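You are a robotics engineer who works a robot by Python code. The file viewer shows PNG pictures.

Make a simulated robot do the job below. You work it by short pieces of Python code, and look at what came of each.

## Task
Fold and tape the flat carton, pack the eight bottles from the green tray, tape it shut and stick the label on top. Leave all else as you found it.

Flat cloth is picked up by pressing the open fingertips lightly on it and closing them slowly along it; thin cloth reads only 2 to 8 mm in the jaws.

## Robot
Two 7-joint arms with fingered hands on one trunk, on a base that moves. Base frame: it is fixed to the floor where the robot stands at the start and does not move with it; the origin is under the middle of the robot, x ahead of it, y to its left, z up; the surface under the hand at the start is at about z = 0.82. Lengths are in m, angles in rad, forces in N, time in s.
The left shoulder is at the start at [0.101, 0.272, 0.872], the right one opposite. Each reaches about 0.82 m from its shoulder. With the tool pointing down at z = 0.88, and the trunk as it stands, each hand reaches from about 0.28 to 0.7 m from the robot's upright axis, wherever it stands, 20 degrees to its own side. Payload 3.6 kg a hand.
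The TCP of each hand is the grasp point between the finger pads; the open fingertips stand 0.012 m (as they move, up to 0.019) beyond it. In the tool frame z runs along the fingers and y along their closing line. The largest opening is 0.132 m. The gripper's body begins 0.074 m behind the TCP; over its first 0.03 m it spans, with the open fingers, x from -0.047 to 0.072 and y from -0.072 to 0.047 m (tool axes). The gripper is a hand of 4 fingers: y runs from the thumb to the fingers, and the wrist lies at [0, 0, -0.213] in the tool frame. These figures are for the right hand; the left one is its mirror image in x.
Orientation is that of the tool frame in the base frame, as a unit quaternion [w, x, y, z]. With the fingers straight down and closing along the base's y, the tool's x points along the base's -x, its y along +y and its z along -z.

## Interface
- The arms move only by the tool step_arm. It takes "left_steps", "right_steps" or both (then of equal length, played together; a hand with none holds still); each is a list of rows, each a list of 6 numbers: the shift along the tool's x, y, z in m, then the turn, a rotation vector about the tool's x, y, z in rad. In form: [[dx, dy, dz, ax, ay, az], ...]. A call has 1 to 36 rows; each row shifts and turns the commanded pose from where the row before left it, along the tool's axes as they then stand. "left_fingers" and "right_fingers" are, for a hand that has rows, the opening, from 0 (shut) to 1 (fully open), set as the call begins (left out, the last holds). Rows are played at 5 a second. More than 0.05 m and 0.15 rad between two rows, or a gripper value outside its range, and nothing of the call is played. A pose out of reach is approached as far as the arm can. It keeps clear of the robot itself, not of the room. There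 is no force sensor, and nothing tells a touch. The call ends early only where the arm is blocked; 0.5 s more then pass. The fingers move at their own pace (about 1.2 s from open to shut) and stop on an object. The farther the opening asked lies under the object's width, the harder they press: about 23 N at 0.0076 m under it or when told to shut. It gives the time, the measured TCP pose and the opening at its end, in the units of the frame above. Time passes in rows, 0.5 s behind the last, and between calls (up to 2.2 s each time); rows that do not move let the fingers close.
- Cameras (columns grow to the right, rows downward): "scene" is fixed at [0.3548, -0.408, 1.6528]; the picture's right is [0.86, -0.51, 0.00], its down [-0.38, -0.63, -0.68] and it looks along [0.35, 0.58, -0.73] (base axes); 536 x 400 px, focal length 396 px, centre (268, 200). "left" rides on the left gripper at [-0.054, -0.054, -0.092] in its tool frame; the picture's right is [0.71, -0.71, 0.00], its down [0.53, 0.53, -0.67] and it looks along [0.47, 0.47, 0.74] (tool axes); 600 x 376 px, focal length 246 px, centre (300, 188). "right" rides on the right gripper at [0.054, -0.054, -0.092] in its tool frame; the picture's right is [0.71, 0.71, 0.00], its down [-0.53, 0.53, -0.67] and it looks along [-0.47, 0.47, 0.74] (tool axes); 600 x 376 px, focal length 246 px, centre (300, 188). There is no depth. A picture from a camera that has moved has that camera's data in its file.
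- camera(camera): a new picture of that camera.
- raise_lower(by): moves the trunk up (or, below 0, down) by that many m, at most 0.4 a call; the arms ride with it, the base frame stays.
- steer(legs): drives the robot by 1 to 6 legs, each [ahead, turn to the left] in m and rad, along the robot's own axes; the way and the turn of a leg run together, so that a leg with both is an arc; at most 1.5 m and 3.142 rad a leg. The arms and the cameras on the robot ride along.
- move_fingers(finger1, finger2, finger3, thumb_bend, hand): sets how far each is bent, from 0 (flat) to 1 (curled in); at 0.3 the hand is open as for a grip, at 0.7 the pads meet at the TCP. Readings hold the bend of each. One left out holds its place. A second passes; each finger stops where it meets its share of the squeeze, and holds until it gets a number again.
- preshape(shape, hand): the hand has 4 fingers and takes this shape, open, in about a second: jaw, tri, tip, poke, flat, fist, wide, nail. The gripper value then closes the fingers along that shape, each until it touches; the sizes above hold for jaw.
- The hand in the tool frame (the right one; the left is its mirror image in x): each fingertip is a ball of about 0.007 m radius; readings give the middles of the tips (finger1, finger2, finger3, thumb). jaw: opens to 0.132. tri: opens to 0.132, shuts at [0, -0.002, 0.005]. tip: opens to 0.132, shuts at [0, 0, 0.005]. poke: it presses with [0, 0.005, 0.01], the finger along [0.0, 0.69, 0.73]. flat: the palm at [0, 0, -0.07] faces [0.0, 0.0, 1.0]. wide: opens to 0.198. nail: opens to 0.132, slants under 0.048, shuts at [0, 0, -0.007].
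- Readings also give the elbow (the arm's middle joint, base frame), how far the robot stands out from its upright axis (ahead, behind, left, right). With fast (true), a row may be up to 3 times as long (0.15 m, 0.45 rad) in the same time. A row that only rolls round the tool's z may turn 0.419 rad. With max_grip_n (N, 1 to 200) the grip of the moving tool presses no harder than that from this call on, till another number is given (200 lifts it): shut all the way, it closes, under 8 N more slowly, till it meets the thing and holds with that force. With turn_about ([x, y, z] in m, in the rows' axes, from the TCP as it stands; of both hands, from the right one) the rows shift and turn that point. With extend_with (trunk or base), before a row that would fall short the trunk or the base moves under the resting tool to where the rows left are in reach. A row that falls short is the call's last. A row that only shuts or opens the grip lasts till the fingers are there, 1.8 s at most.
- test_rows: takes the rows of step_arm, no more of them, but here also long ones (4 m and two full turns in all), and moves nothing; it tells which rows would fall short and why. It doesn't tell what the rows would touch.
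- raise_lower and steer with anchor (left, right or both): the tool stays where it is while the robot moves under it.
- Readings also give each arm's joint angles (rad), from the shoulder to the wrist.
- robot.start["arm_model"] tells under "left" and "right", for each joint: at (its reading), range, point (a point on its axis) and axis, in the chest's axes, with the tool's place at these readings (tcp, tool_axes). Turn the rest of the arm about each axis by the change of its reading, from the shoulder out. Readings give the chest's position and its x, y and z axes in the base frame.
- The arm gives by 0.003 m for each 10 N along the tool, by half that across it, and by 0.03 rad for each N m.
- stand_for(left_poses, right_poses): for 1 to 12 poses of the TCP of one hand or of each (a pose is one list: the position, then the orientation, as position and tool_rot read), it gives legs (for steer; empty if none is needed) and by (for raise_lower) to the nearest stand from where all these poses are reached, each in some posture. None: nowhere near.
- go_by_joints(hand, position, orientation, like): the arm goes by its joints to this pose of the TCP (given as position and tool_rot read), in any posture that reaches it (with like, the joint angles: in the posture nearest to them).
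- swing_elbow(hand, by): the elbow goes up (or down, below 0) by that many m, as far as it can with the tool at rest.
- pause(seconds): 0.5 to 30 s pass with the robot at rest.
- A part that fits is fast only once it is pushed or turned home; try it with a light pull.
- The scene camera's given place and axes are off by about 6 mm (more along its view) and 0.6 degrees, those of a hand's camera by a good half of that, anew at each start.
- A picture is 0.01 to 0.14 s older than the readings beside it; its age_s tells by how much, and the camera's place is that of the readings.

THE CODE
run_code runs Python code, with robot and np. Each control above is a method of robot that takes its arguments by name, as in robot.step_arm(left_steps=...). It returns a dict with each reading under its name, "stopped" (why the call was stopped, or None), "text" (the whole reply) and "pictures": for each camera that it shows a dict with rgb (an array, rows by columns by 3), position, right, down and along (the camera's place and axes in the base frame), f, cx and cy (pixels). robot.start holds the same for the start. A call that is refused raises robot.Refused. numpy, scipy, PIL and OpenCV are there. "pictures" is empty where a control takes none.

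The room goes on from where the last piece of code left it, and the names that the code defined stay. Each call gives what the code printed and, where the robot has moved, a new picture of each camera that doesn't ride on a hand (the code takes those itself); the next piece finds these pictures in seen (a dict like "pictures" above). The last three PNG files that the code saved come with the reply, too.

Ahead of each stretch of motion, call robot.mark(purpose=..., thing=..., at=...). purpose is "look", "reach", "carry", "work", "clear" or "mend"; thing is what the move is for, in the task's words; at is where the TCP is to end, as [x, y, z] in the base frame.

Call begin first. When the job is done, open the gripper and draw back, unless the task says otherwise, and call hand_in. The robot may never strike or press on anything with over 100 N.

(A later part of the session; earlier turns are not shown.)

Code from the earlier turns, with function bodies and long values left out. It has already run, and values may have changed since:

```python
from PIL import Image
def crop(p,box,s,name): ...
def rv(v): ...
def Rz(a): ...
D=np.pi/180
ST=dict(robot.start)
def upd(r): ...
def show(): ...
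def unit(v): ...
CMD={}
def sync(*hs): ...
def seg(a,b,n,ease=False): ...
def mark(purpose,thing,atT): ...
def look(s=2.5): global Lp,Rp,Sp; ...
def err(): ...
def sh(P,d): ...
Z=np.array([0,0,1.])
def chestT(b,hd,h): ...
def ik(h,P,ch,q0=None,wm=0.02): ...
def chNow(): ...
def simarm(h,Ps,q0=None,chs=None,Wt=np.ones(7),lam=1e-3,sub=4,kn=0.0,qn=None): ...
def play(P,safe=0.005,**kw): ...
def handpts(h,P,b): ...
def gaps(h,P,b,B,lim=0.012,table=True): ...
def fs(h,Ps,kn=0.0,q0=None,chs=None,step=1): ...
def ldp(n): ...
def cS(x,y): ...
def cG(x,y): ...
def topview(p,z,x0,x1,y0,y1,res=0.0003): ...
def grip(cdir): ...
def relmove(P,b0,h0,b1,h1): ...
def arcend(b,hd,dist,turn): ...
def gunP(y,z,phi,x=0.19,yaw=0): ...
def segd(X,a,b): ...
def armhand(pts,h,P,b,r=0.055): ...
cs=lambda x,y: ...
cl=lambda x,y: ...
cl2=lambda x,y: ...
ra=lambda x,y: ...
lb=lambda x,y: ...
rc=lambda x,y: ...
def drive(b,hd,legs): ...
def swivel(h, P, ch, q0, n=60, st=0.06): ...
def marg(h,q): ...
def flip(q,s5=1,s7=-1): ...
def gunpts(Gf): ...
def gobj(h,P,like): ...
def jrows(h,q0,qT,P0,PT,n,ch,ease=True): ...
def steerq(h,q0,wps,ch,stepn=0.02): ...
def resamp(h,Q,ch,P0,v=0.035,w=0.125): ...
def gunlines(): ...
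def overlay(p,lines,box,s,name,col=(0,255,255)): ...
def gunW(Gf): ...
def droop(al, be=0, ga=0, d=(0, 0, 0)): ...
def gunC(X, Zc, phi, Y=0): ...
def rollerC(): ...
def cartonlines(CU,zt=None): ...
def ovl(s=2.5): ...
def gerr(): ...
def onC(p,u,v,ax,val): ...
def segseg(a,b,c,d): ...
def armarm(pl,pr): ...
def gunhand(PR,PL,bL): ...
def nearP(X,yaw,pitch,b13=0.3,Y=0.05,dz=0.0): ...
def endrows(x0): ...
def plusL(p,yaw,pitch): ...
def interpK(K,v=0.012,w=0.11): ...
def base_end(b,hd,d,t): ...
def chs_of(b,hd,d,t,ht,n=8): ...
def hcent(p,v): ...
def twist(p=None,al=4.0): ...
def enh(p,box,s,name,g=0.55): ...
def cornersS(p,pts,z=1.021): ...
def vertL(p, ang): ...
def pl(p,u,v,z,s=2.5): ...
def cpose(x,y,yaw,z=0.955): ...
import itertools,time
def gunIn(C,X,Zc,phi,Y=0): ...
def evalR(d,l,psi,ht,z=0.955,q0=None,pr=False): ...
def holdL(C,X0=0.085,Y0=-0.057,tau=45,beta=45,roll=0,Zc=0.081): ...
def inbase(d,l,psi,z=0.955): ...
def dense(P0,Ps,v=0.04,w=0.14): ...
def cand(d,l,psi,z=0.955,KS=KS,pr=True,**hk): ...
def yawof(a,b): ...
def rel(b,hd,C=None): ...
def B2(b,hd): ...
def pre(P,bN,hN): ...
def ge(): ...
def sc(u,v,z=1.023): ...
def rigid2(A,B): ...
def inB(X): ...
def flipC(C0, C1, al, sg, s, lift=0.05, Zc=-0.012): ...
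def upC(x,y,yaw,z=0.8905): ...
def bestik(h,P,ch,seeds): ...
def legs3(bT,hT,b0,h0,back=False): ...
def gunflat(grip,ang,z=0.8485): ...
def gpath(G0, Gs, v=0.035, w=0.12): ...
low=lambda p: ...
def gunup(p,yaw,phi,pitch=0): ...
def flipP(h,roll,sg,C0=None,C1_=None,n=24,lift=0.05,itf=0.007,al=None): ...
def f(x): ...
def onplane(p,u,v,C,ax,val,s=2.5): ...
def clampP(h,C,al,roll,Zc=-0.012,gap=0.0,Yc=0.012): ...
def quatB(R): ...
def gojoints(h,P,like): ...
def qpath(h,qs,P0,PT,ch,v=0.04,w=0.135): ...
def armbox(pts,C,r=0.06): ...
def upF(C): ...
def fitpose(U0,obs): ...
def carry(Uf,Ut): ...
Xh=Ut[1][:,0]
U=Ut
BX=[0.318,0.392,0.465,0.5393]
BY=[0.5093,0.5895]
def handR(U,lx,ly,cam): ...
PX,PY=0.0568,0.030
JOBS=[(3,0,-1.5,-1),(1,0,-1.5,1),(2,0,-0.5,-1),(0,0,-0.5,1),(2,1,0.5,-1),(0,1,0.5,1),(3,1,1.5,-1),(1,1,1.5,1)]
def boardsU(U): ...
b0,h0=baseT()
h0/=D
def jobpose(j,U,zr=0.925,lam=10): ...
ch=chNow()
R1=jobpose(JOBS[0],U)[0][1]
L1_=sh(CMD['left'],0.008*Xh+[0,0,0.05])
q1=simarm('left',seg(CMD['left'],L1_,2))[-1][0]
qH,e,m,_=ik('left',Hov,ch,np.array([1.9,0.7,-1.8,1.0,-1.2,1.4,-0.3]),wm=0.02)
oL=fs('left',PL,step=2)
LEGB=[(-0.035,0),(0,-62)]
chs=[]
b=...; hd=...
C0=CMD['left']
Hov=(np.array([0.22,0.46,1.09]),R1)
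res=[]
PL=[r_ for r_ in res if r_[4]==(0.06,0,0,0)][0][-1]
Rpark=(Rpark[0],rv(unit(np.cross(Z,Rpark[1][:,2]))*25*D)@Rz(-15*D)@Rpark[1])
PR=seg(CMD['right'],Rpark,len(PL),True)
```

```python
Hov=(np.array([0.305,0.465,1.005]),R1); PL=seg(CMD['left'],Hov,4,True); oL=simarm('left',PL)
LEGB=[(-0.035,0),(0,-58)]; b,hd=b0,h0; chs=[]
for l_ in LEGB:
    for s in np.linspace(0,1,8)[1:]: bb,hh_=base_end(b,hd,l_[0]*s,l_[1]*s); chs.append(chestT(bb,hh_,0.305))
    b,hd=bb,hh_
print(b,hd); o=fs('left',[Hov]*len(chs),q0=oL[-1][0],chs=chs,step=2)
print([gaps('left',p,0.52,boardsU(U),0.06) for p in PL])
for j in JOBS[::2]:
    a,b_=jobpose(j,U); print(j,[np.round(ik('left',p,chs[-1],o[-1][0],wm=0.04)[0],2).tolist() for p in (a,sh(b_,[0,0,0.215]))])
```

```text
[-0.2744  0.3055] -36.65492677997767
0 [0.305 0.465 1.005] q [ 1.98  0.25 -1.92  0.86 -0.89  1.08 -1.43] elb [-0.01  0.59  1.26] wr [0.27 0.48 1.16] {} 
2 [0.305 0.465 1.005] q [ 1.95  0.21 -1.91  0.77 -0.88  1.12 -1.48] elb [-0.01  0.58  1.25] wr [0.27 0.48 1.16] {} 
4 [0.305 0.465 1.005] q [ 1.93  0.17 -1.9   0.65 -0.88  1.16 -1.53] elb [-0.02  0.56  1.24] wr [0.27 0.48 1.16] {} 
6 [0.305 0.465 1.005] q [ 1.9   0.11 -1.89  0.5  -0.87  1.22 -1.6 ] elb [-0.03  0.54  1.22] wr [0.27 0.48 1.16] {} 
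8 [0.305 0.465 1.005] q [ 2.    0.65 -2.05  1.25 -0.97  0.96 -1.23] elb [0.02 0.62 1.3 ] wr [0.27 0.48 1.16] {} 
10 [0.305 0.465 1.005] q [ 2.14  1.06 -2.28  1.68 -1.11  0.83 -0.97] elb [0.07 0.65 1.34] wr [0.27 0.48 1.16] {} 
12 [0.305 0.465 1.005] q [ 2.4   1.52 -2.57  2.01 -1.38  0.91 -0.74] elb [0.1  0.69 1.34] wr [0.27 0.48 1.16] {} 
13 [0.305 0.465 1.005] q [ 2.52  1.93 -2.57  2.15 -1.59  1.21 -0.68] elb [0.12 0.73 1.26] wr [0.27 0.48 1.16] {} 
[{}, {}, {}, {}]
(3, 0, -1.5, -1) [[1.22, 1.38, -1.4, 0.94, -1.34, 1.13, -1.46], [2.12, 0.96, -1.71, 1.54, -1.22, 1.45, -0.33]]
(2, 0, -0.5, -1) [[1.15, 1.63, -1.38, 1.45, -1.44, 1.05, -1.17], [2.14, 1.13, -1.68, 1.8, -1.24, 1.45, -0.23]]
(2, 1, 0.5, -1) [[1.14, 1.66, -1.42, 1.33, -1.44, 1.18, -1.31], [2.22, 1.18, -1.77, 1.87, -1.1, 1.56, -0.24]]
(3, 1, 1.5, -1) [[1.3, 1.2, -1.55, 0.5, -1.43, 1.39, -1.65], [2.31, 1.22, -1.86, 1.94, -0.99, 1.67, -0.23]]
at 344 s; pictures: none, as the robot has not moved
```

```python
Hov=(np.array([0.30,0.468,1.015]),R1)
mark('reach','bottle',jobpose(JOBS[0],U)[0][0])
play({'left':seg(CMD['left'],Hov,4,True)})
r=upd(robot.steer(legs=[[-0.03,-11*D],[0,-55*D]],anchor='left')); print(r['stopped']); sync(); show(); look(); ovl()
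```

```text
left elbow z 1.274..1.349 end [-0.01  0.59  1.27] q [ 1.98  0.27 -1.9   0.91 -0.91  1.08 -1.41] min|q6| 1.04 margin 0.65 (j3) err 0.000 {}
None
left T [0.3005 0.4618 1.0173] z [ 0.2321 -0.077  -0.9696] x [-0.9137  0.3246 -0.2445] q [ 2.49  2.4  -2.29  2.4  -1.7   1.66 -0.65] w 0.0591 elbow [0.1475 0.7386 1.1588]
right T [-0.2996 -0.2555  1.0463] z [ 0.6681  0.6193 -0.4124] x [ 0.3913 -0.7638 -0.5133] q [ 0.37  1.77 -0.64  1.52 -0.18  1.49 -1.25] w 0.0795 elbow [-0.6028 -0.1577  1.2128]
stopped None t 356.7 base [-0.2404  0.3134  0.    ] -45.11803101515316 chest [-0.2351  0.3047  1.1533] [ 0.835 -0.549 -0.027] [0.457, 0.259, 0.641, 0.69] [-0.431, 0.244]
at 357 s; pictures: scene, a.png, b.png, c.png
```

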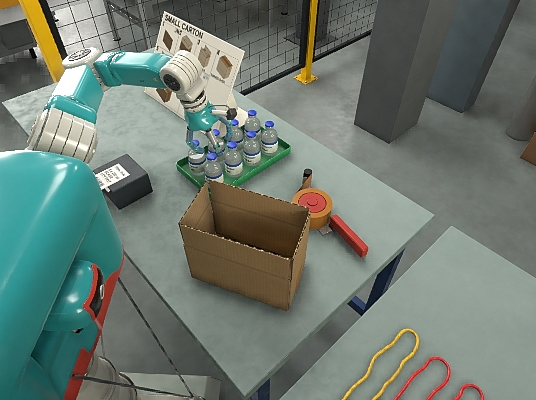

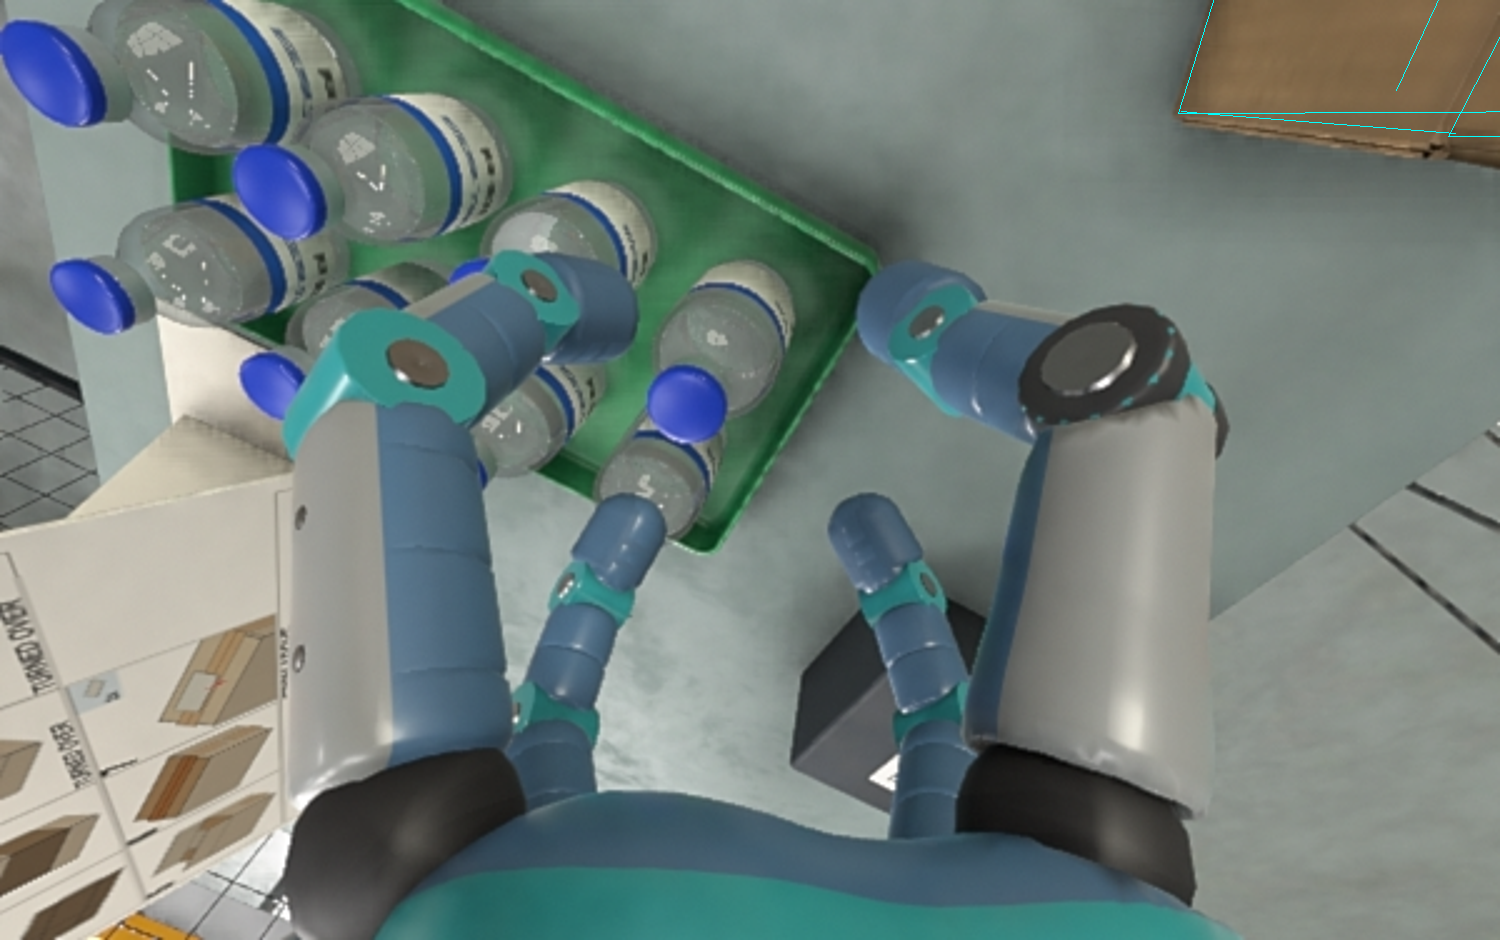

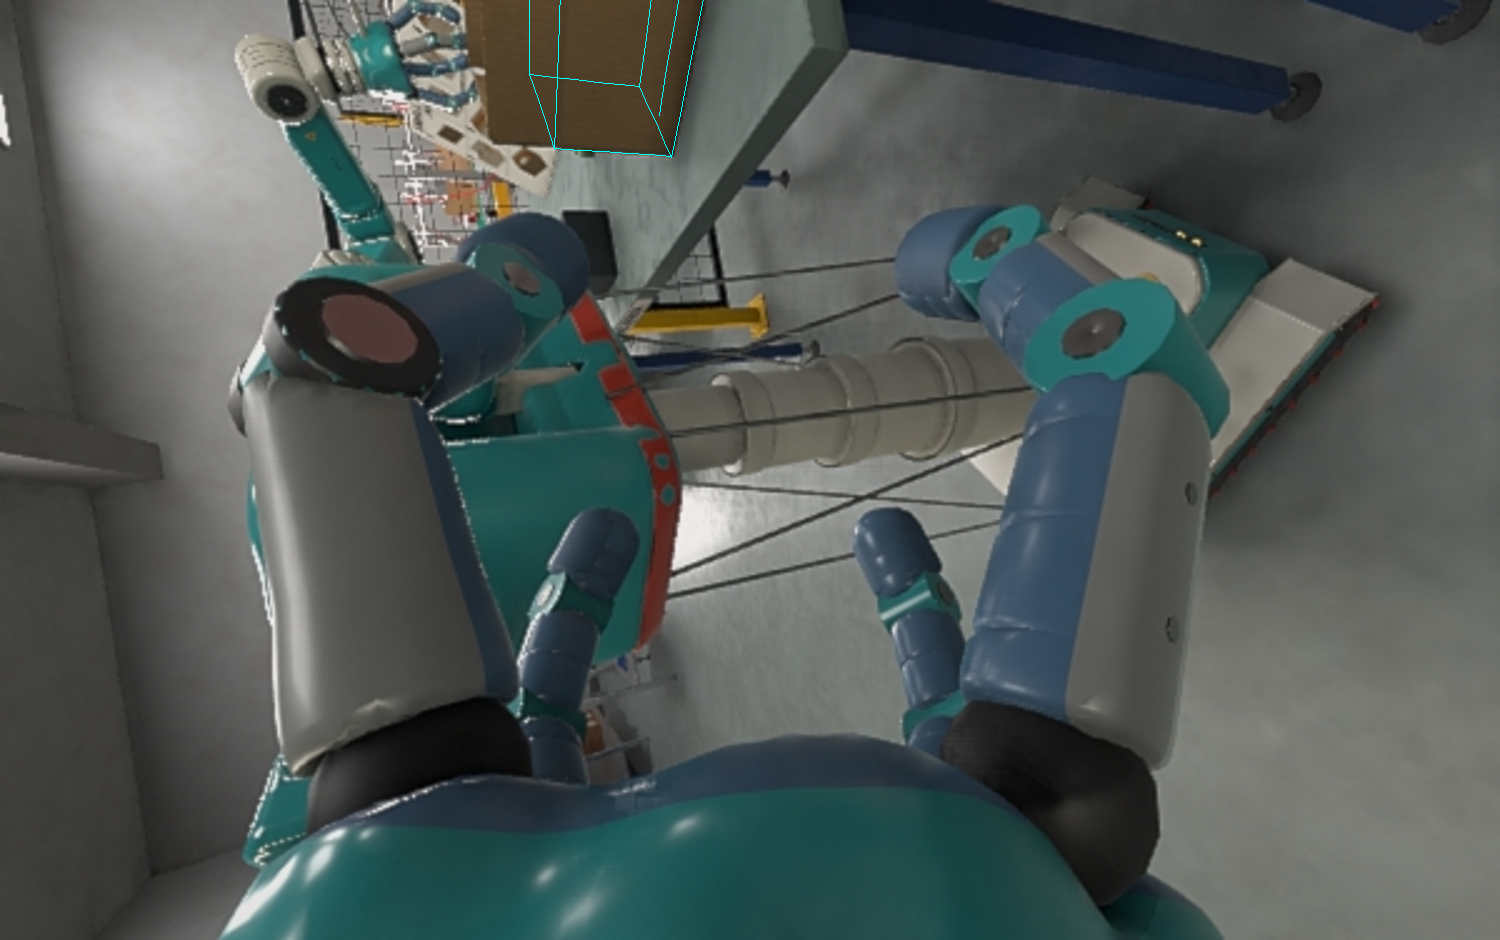

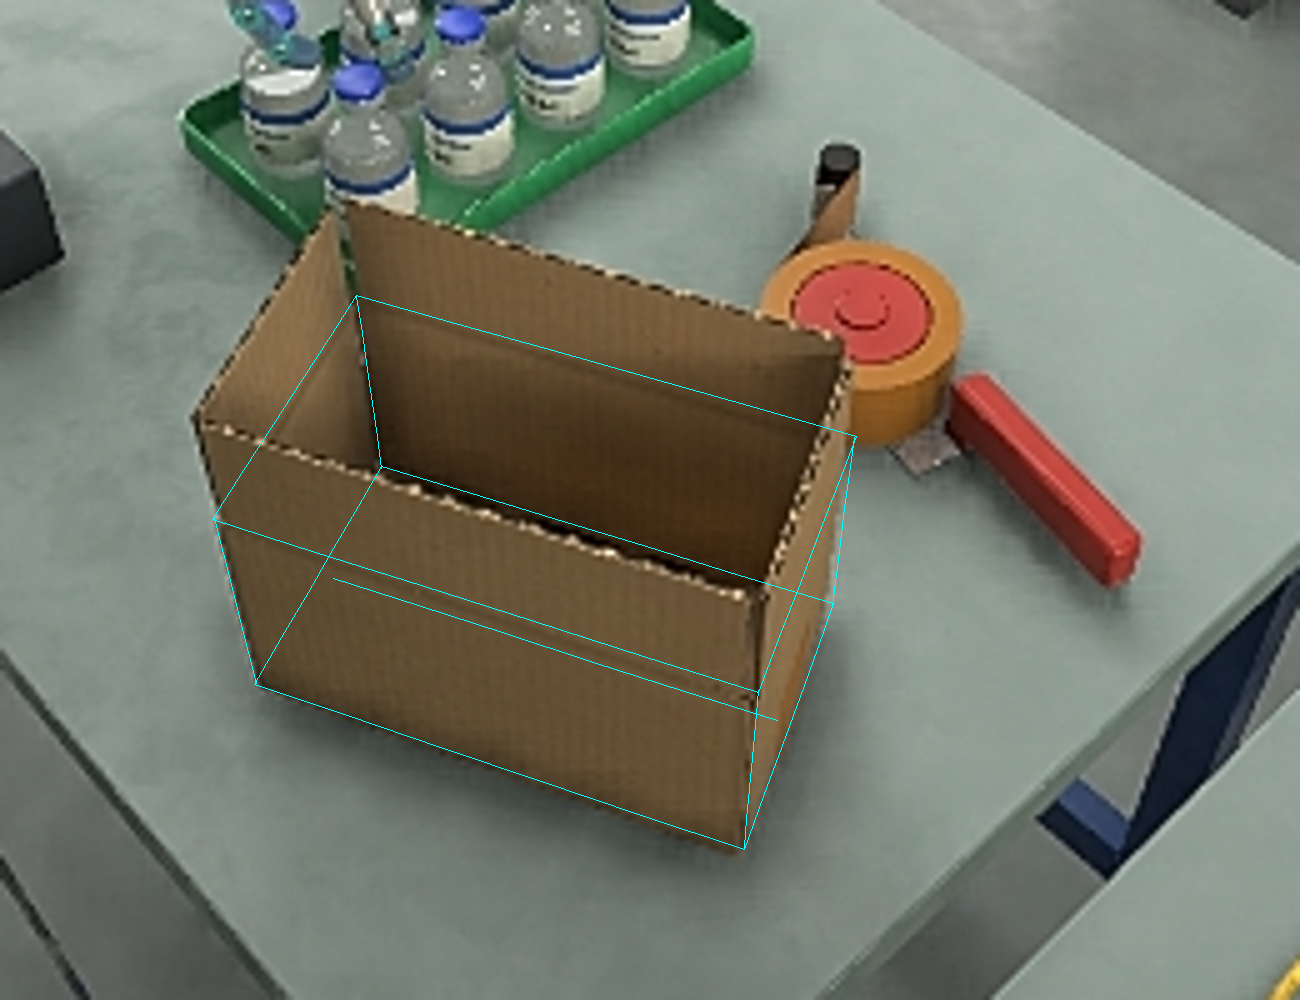

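```python
import inspect
print(JOBS)
look()
```

```text
[(3, 0, -1.5, -1), (1, 0, -1.5, 1), (2, 0, -0.5, -1), (0, 0, -0.5, 1), (2, 1, 0.5, -1), (0, 1, 0.5, 1), (3, 1, 1.5, -1), (1, 1, 1.5, 1)]
at 357 s; pictures: a.png, b.png, c.png
```

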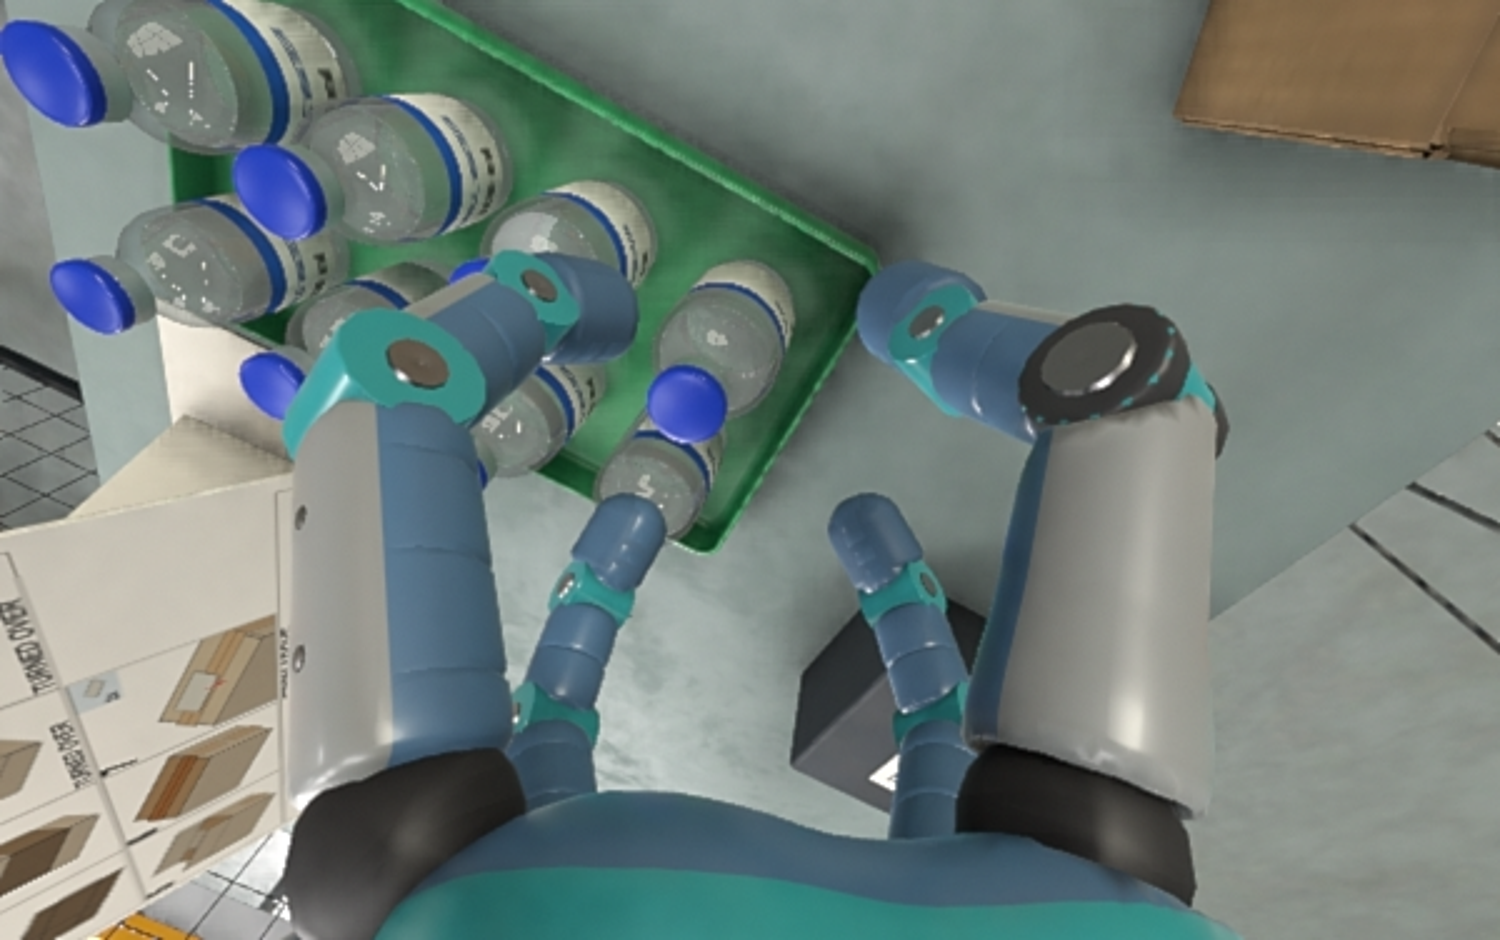

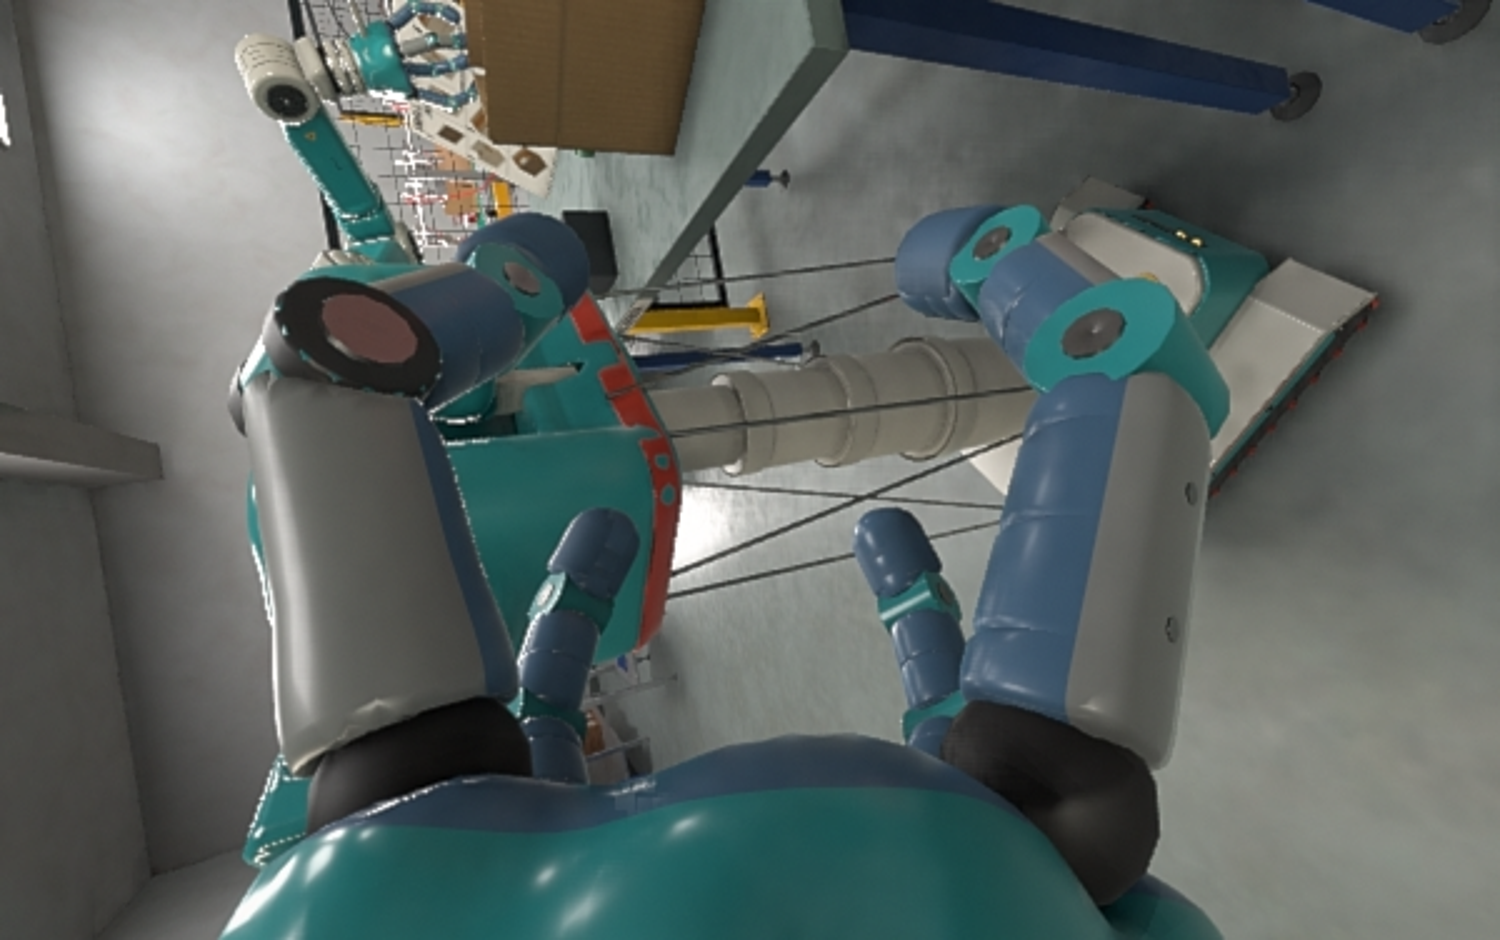

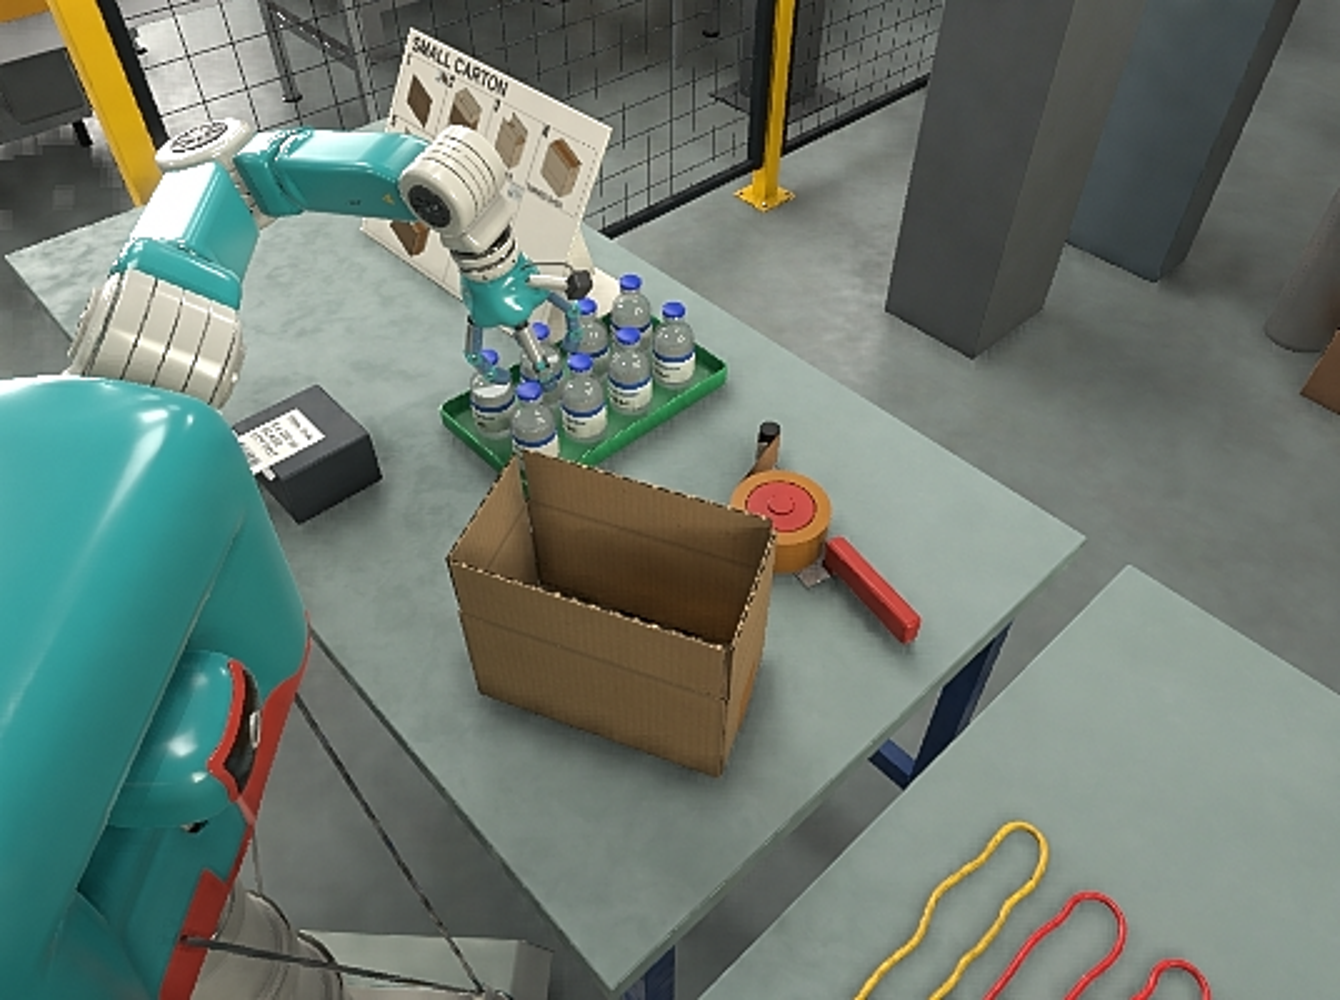

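```python
def circ(c,r,n=24): return [np.array(c)+r*np.array([np.cos(a),np.sin(a),0]) for a in np.linspace(0,2*np.pi,n+1)]
def botlines(x,y,zt=0.932,rc=0.0145):
    return [circ((x,y,zt),rc),circ((x,y,0.8225),0.026),circ((x,y,0.893),0.026)]
W=[L for x in BX for y in BY for L in botlines(x,y)]
overlay(Lp,W,(0,0,360,240),4.2,'a.png',col=(255,255,0))
crop(Lp,(0,0,220,150),7,'b.png')
overlay(Sp,W,(165,100,300,200),10,'c.png',col=(255,255,0))
print(PX,PY); show()
```

```text
0.0568 0.03
left T [0.3005 0.4618 1.0173] z [ 0.2321 -0.077  -0.9696] x [-0.9137  0.3246 -0.2445] q [ 2.49  2.4  -2.29  2.4  -1.7   1.66 -0.65] w 0.0591 elbow [0.1475 0.7386 1.1588]
right T [-0.2996 -0.2555  1.0463] z [ 0.6681  0.6193 -0.4124] x [ 0.3913 -0.7638 -0.5133] q [ 0.37  1.77 -0.64  1.52 -0.18  1.49 -1.25] w 0.0795 elbow [-0.6028 -0.1577  1.2128]
stopped None t 356.7 base [-0.2404  0.3134  0.    ] -45.11803101515316 chest [-0.2351  0.3047  1.1533] [ 0.835 -0.549 -0.027] [0.457, 0.259, 0.641, 0.69] [-0.431, 0.244]
at 357 s; pictures: a.png, b.png, c.png
```

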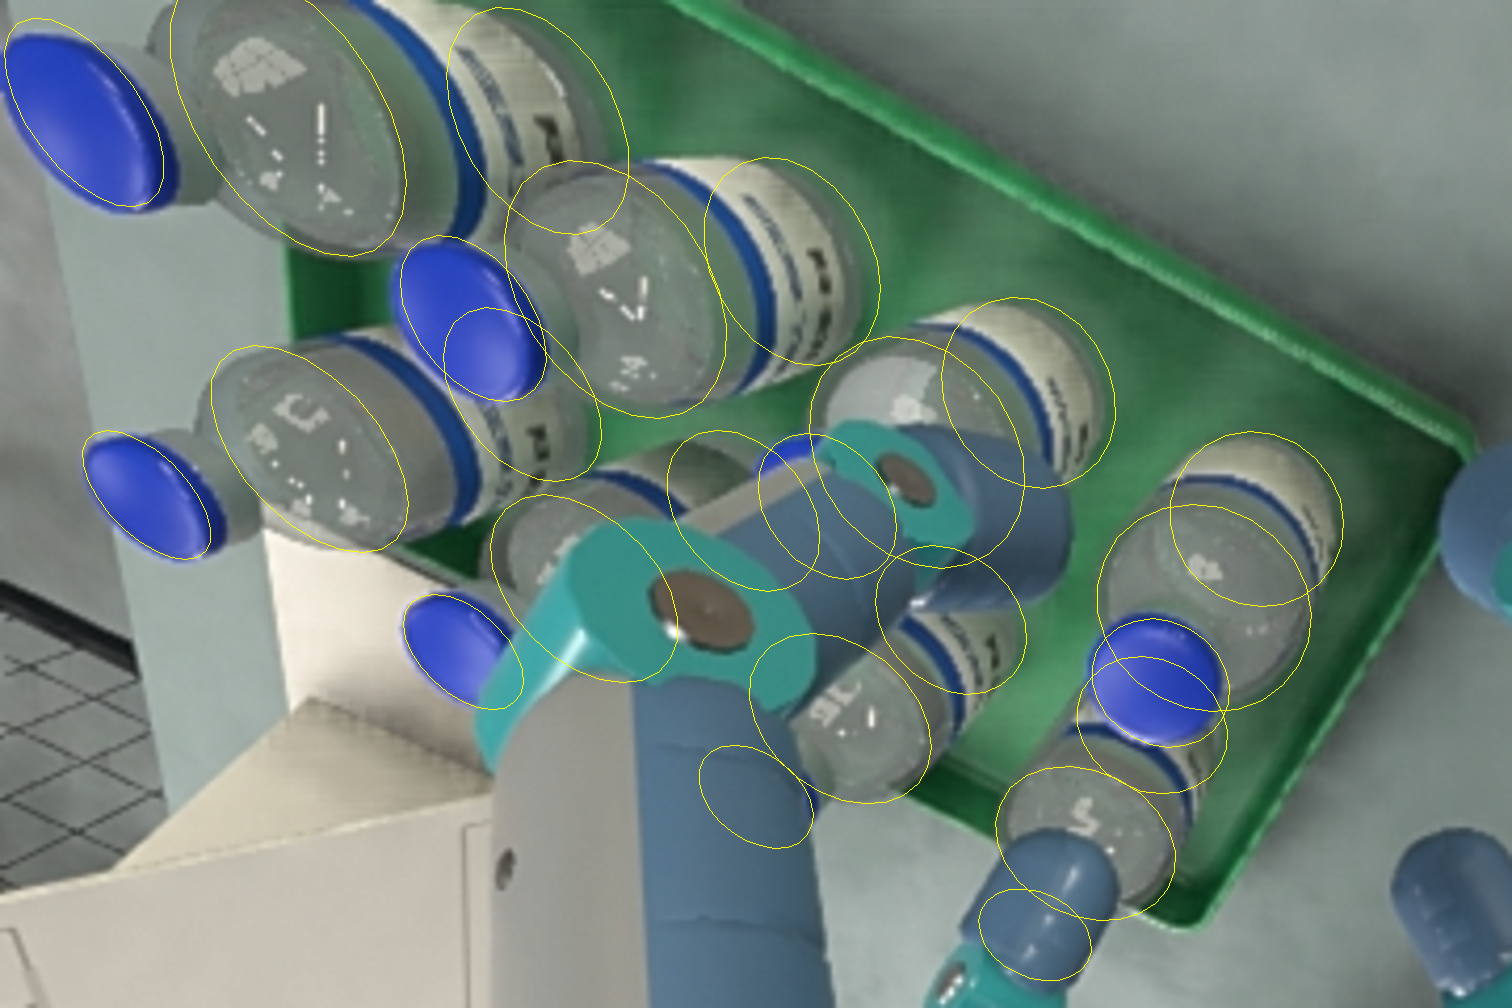

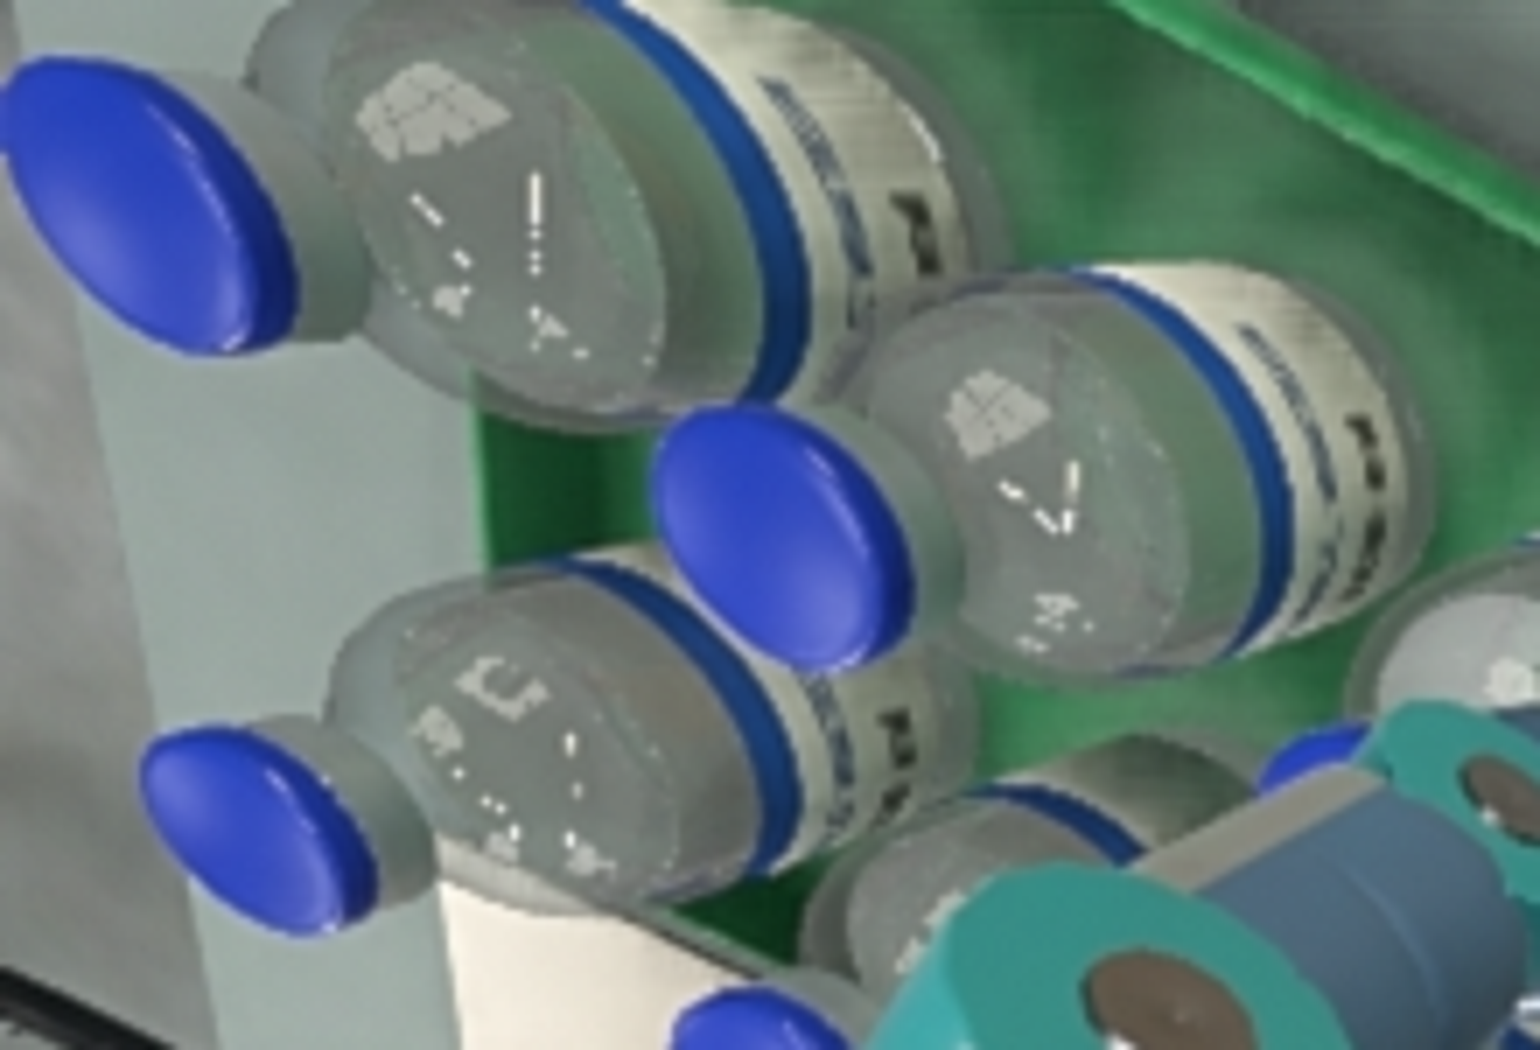

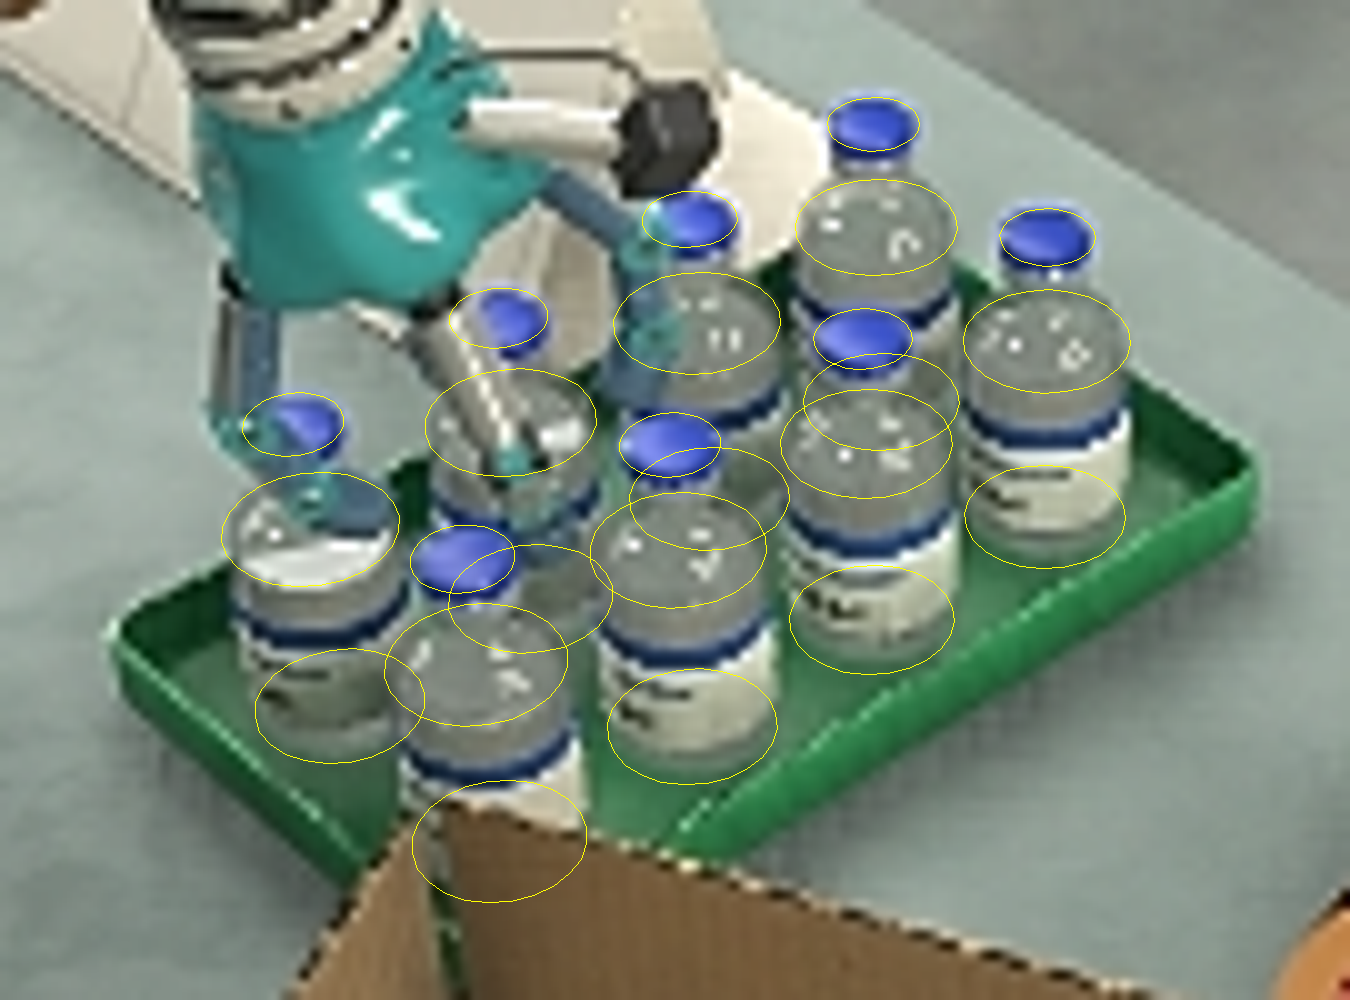

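```python
prof=[(0.932,0.0138),(0.9275,0.0138),(0.918,0.0132),(0.908,0.019),(0.902,0.0245),(0.896,0.026)]
W=[circ((x,y,z),r,40) for (x,y) in [(BX[3],BY[1]),(BX[3],BY[0])] for z,r in prof]
overlay(Lp,W,(0,0,150,150),8,'a.png',col=(255,255,0))
im=Image.fromarray(Lp['rgb']).crop((0,0,150,150)).resize((1200,1200),Image.LANCZOS)
from PIL import ImageOps
ImageOps.autocontrast(im.convert('L'),cutoff=8).save('b.png')
im=Image.fromarray(Sp['rgb']).crop((235,105,290,165)).resize((1100,1200),Image.LANCZOS); im.save('c.png')
```

```text
at 357 s; pictures: a.png, b.png, c.png
```

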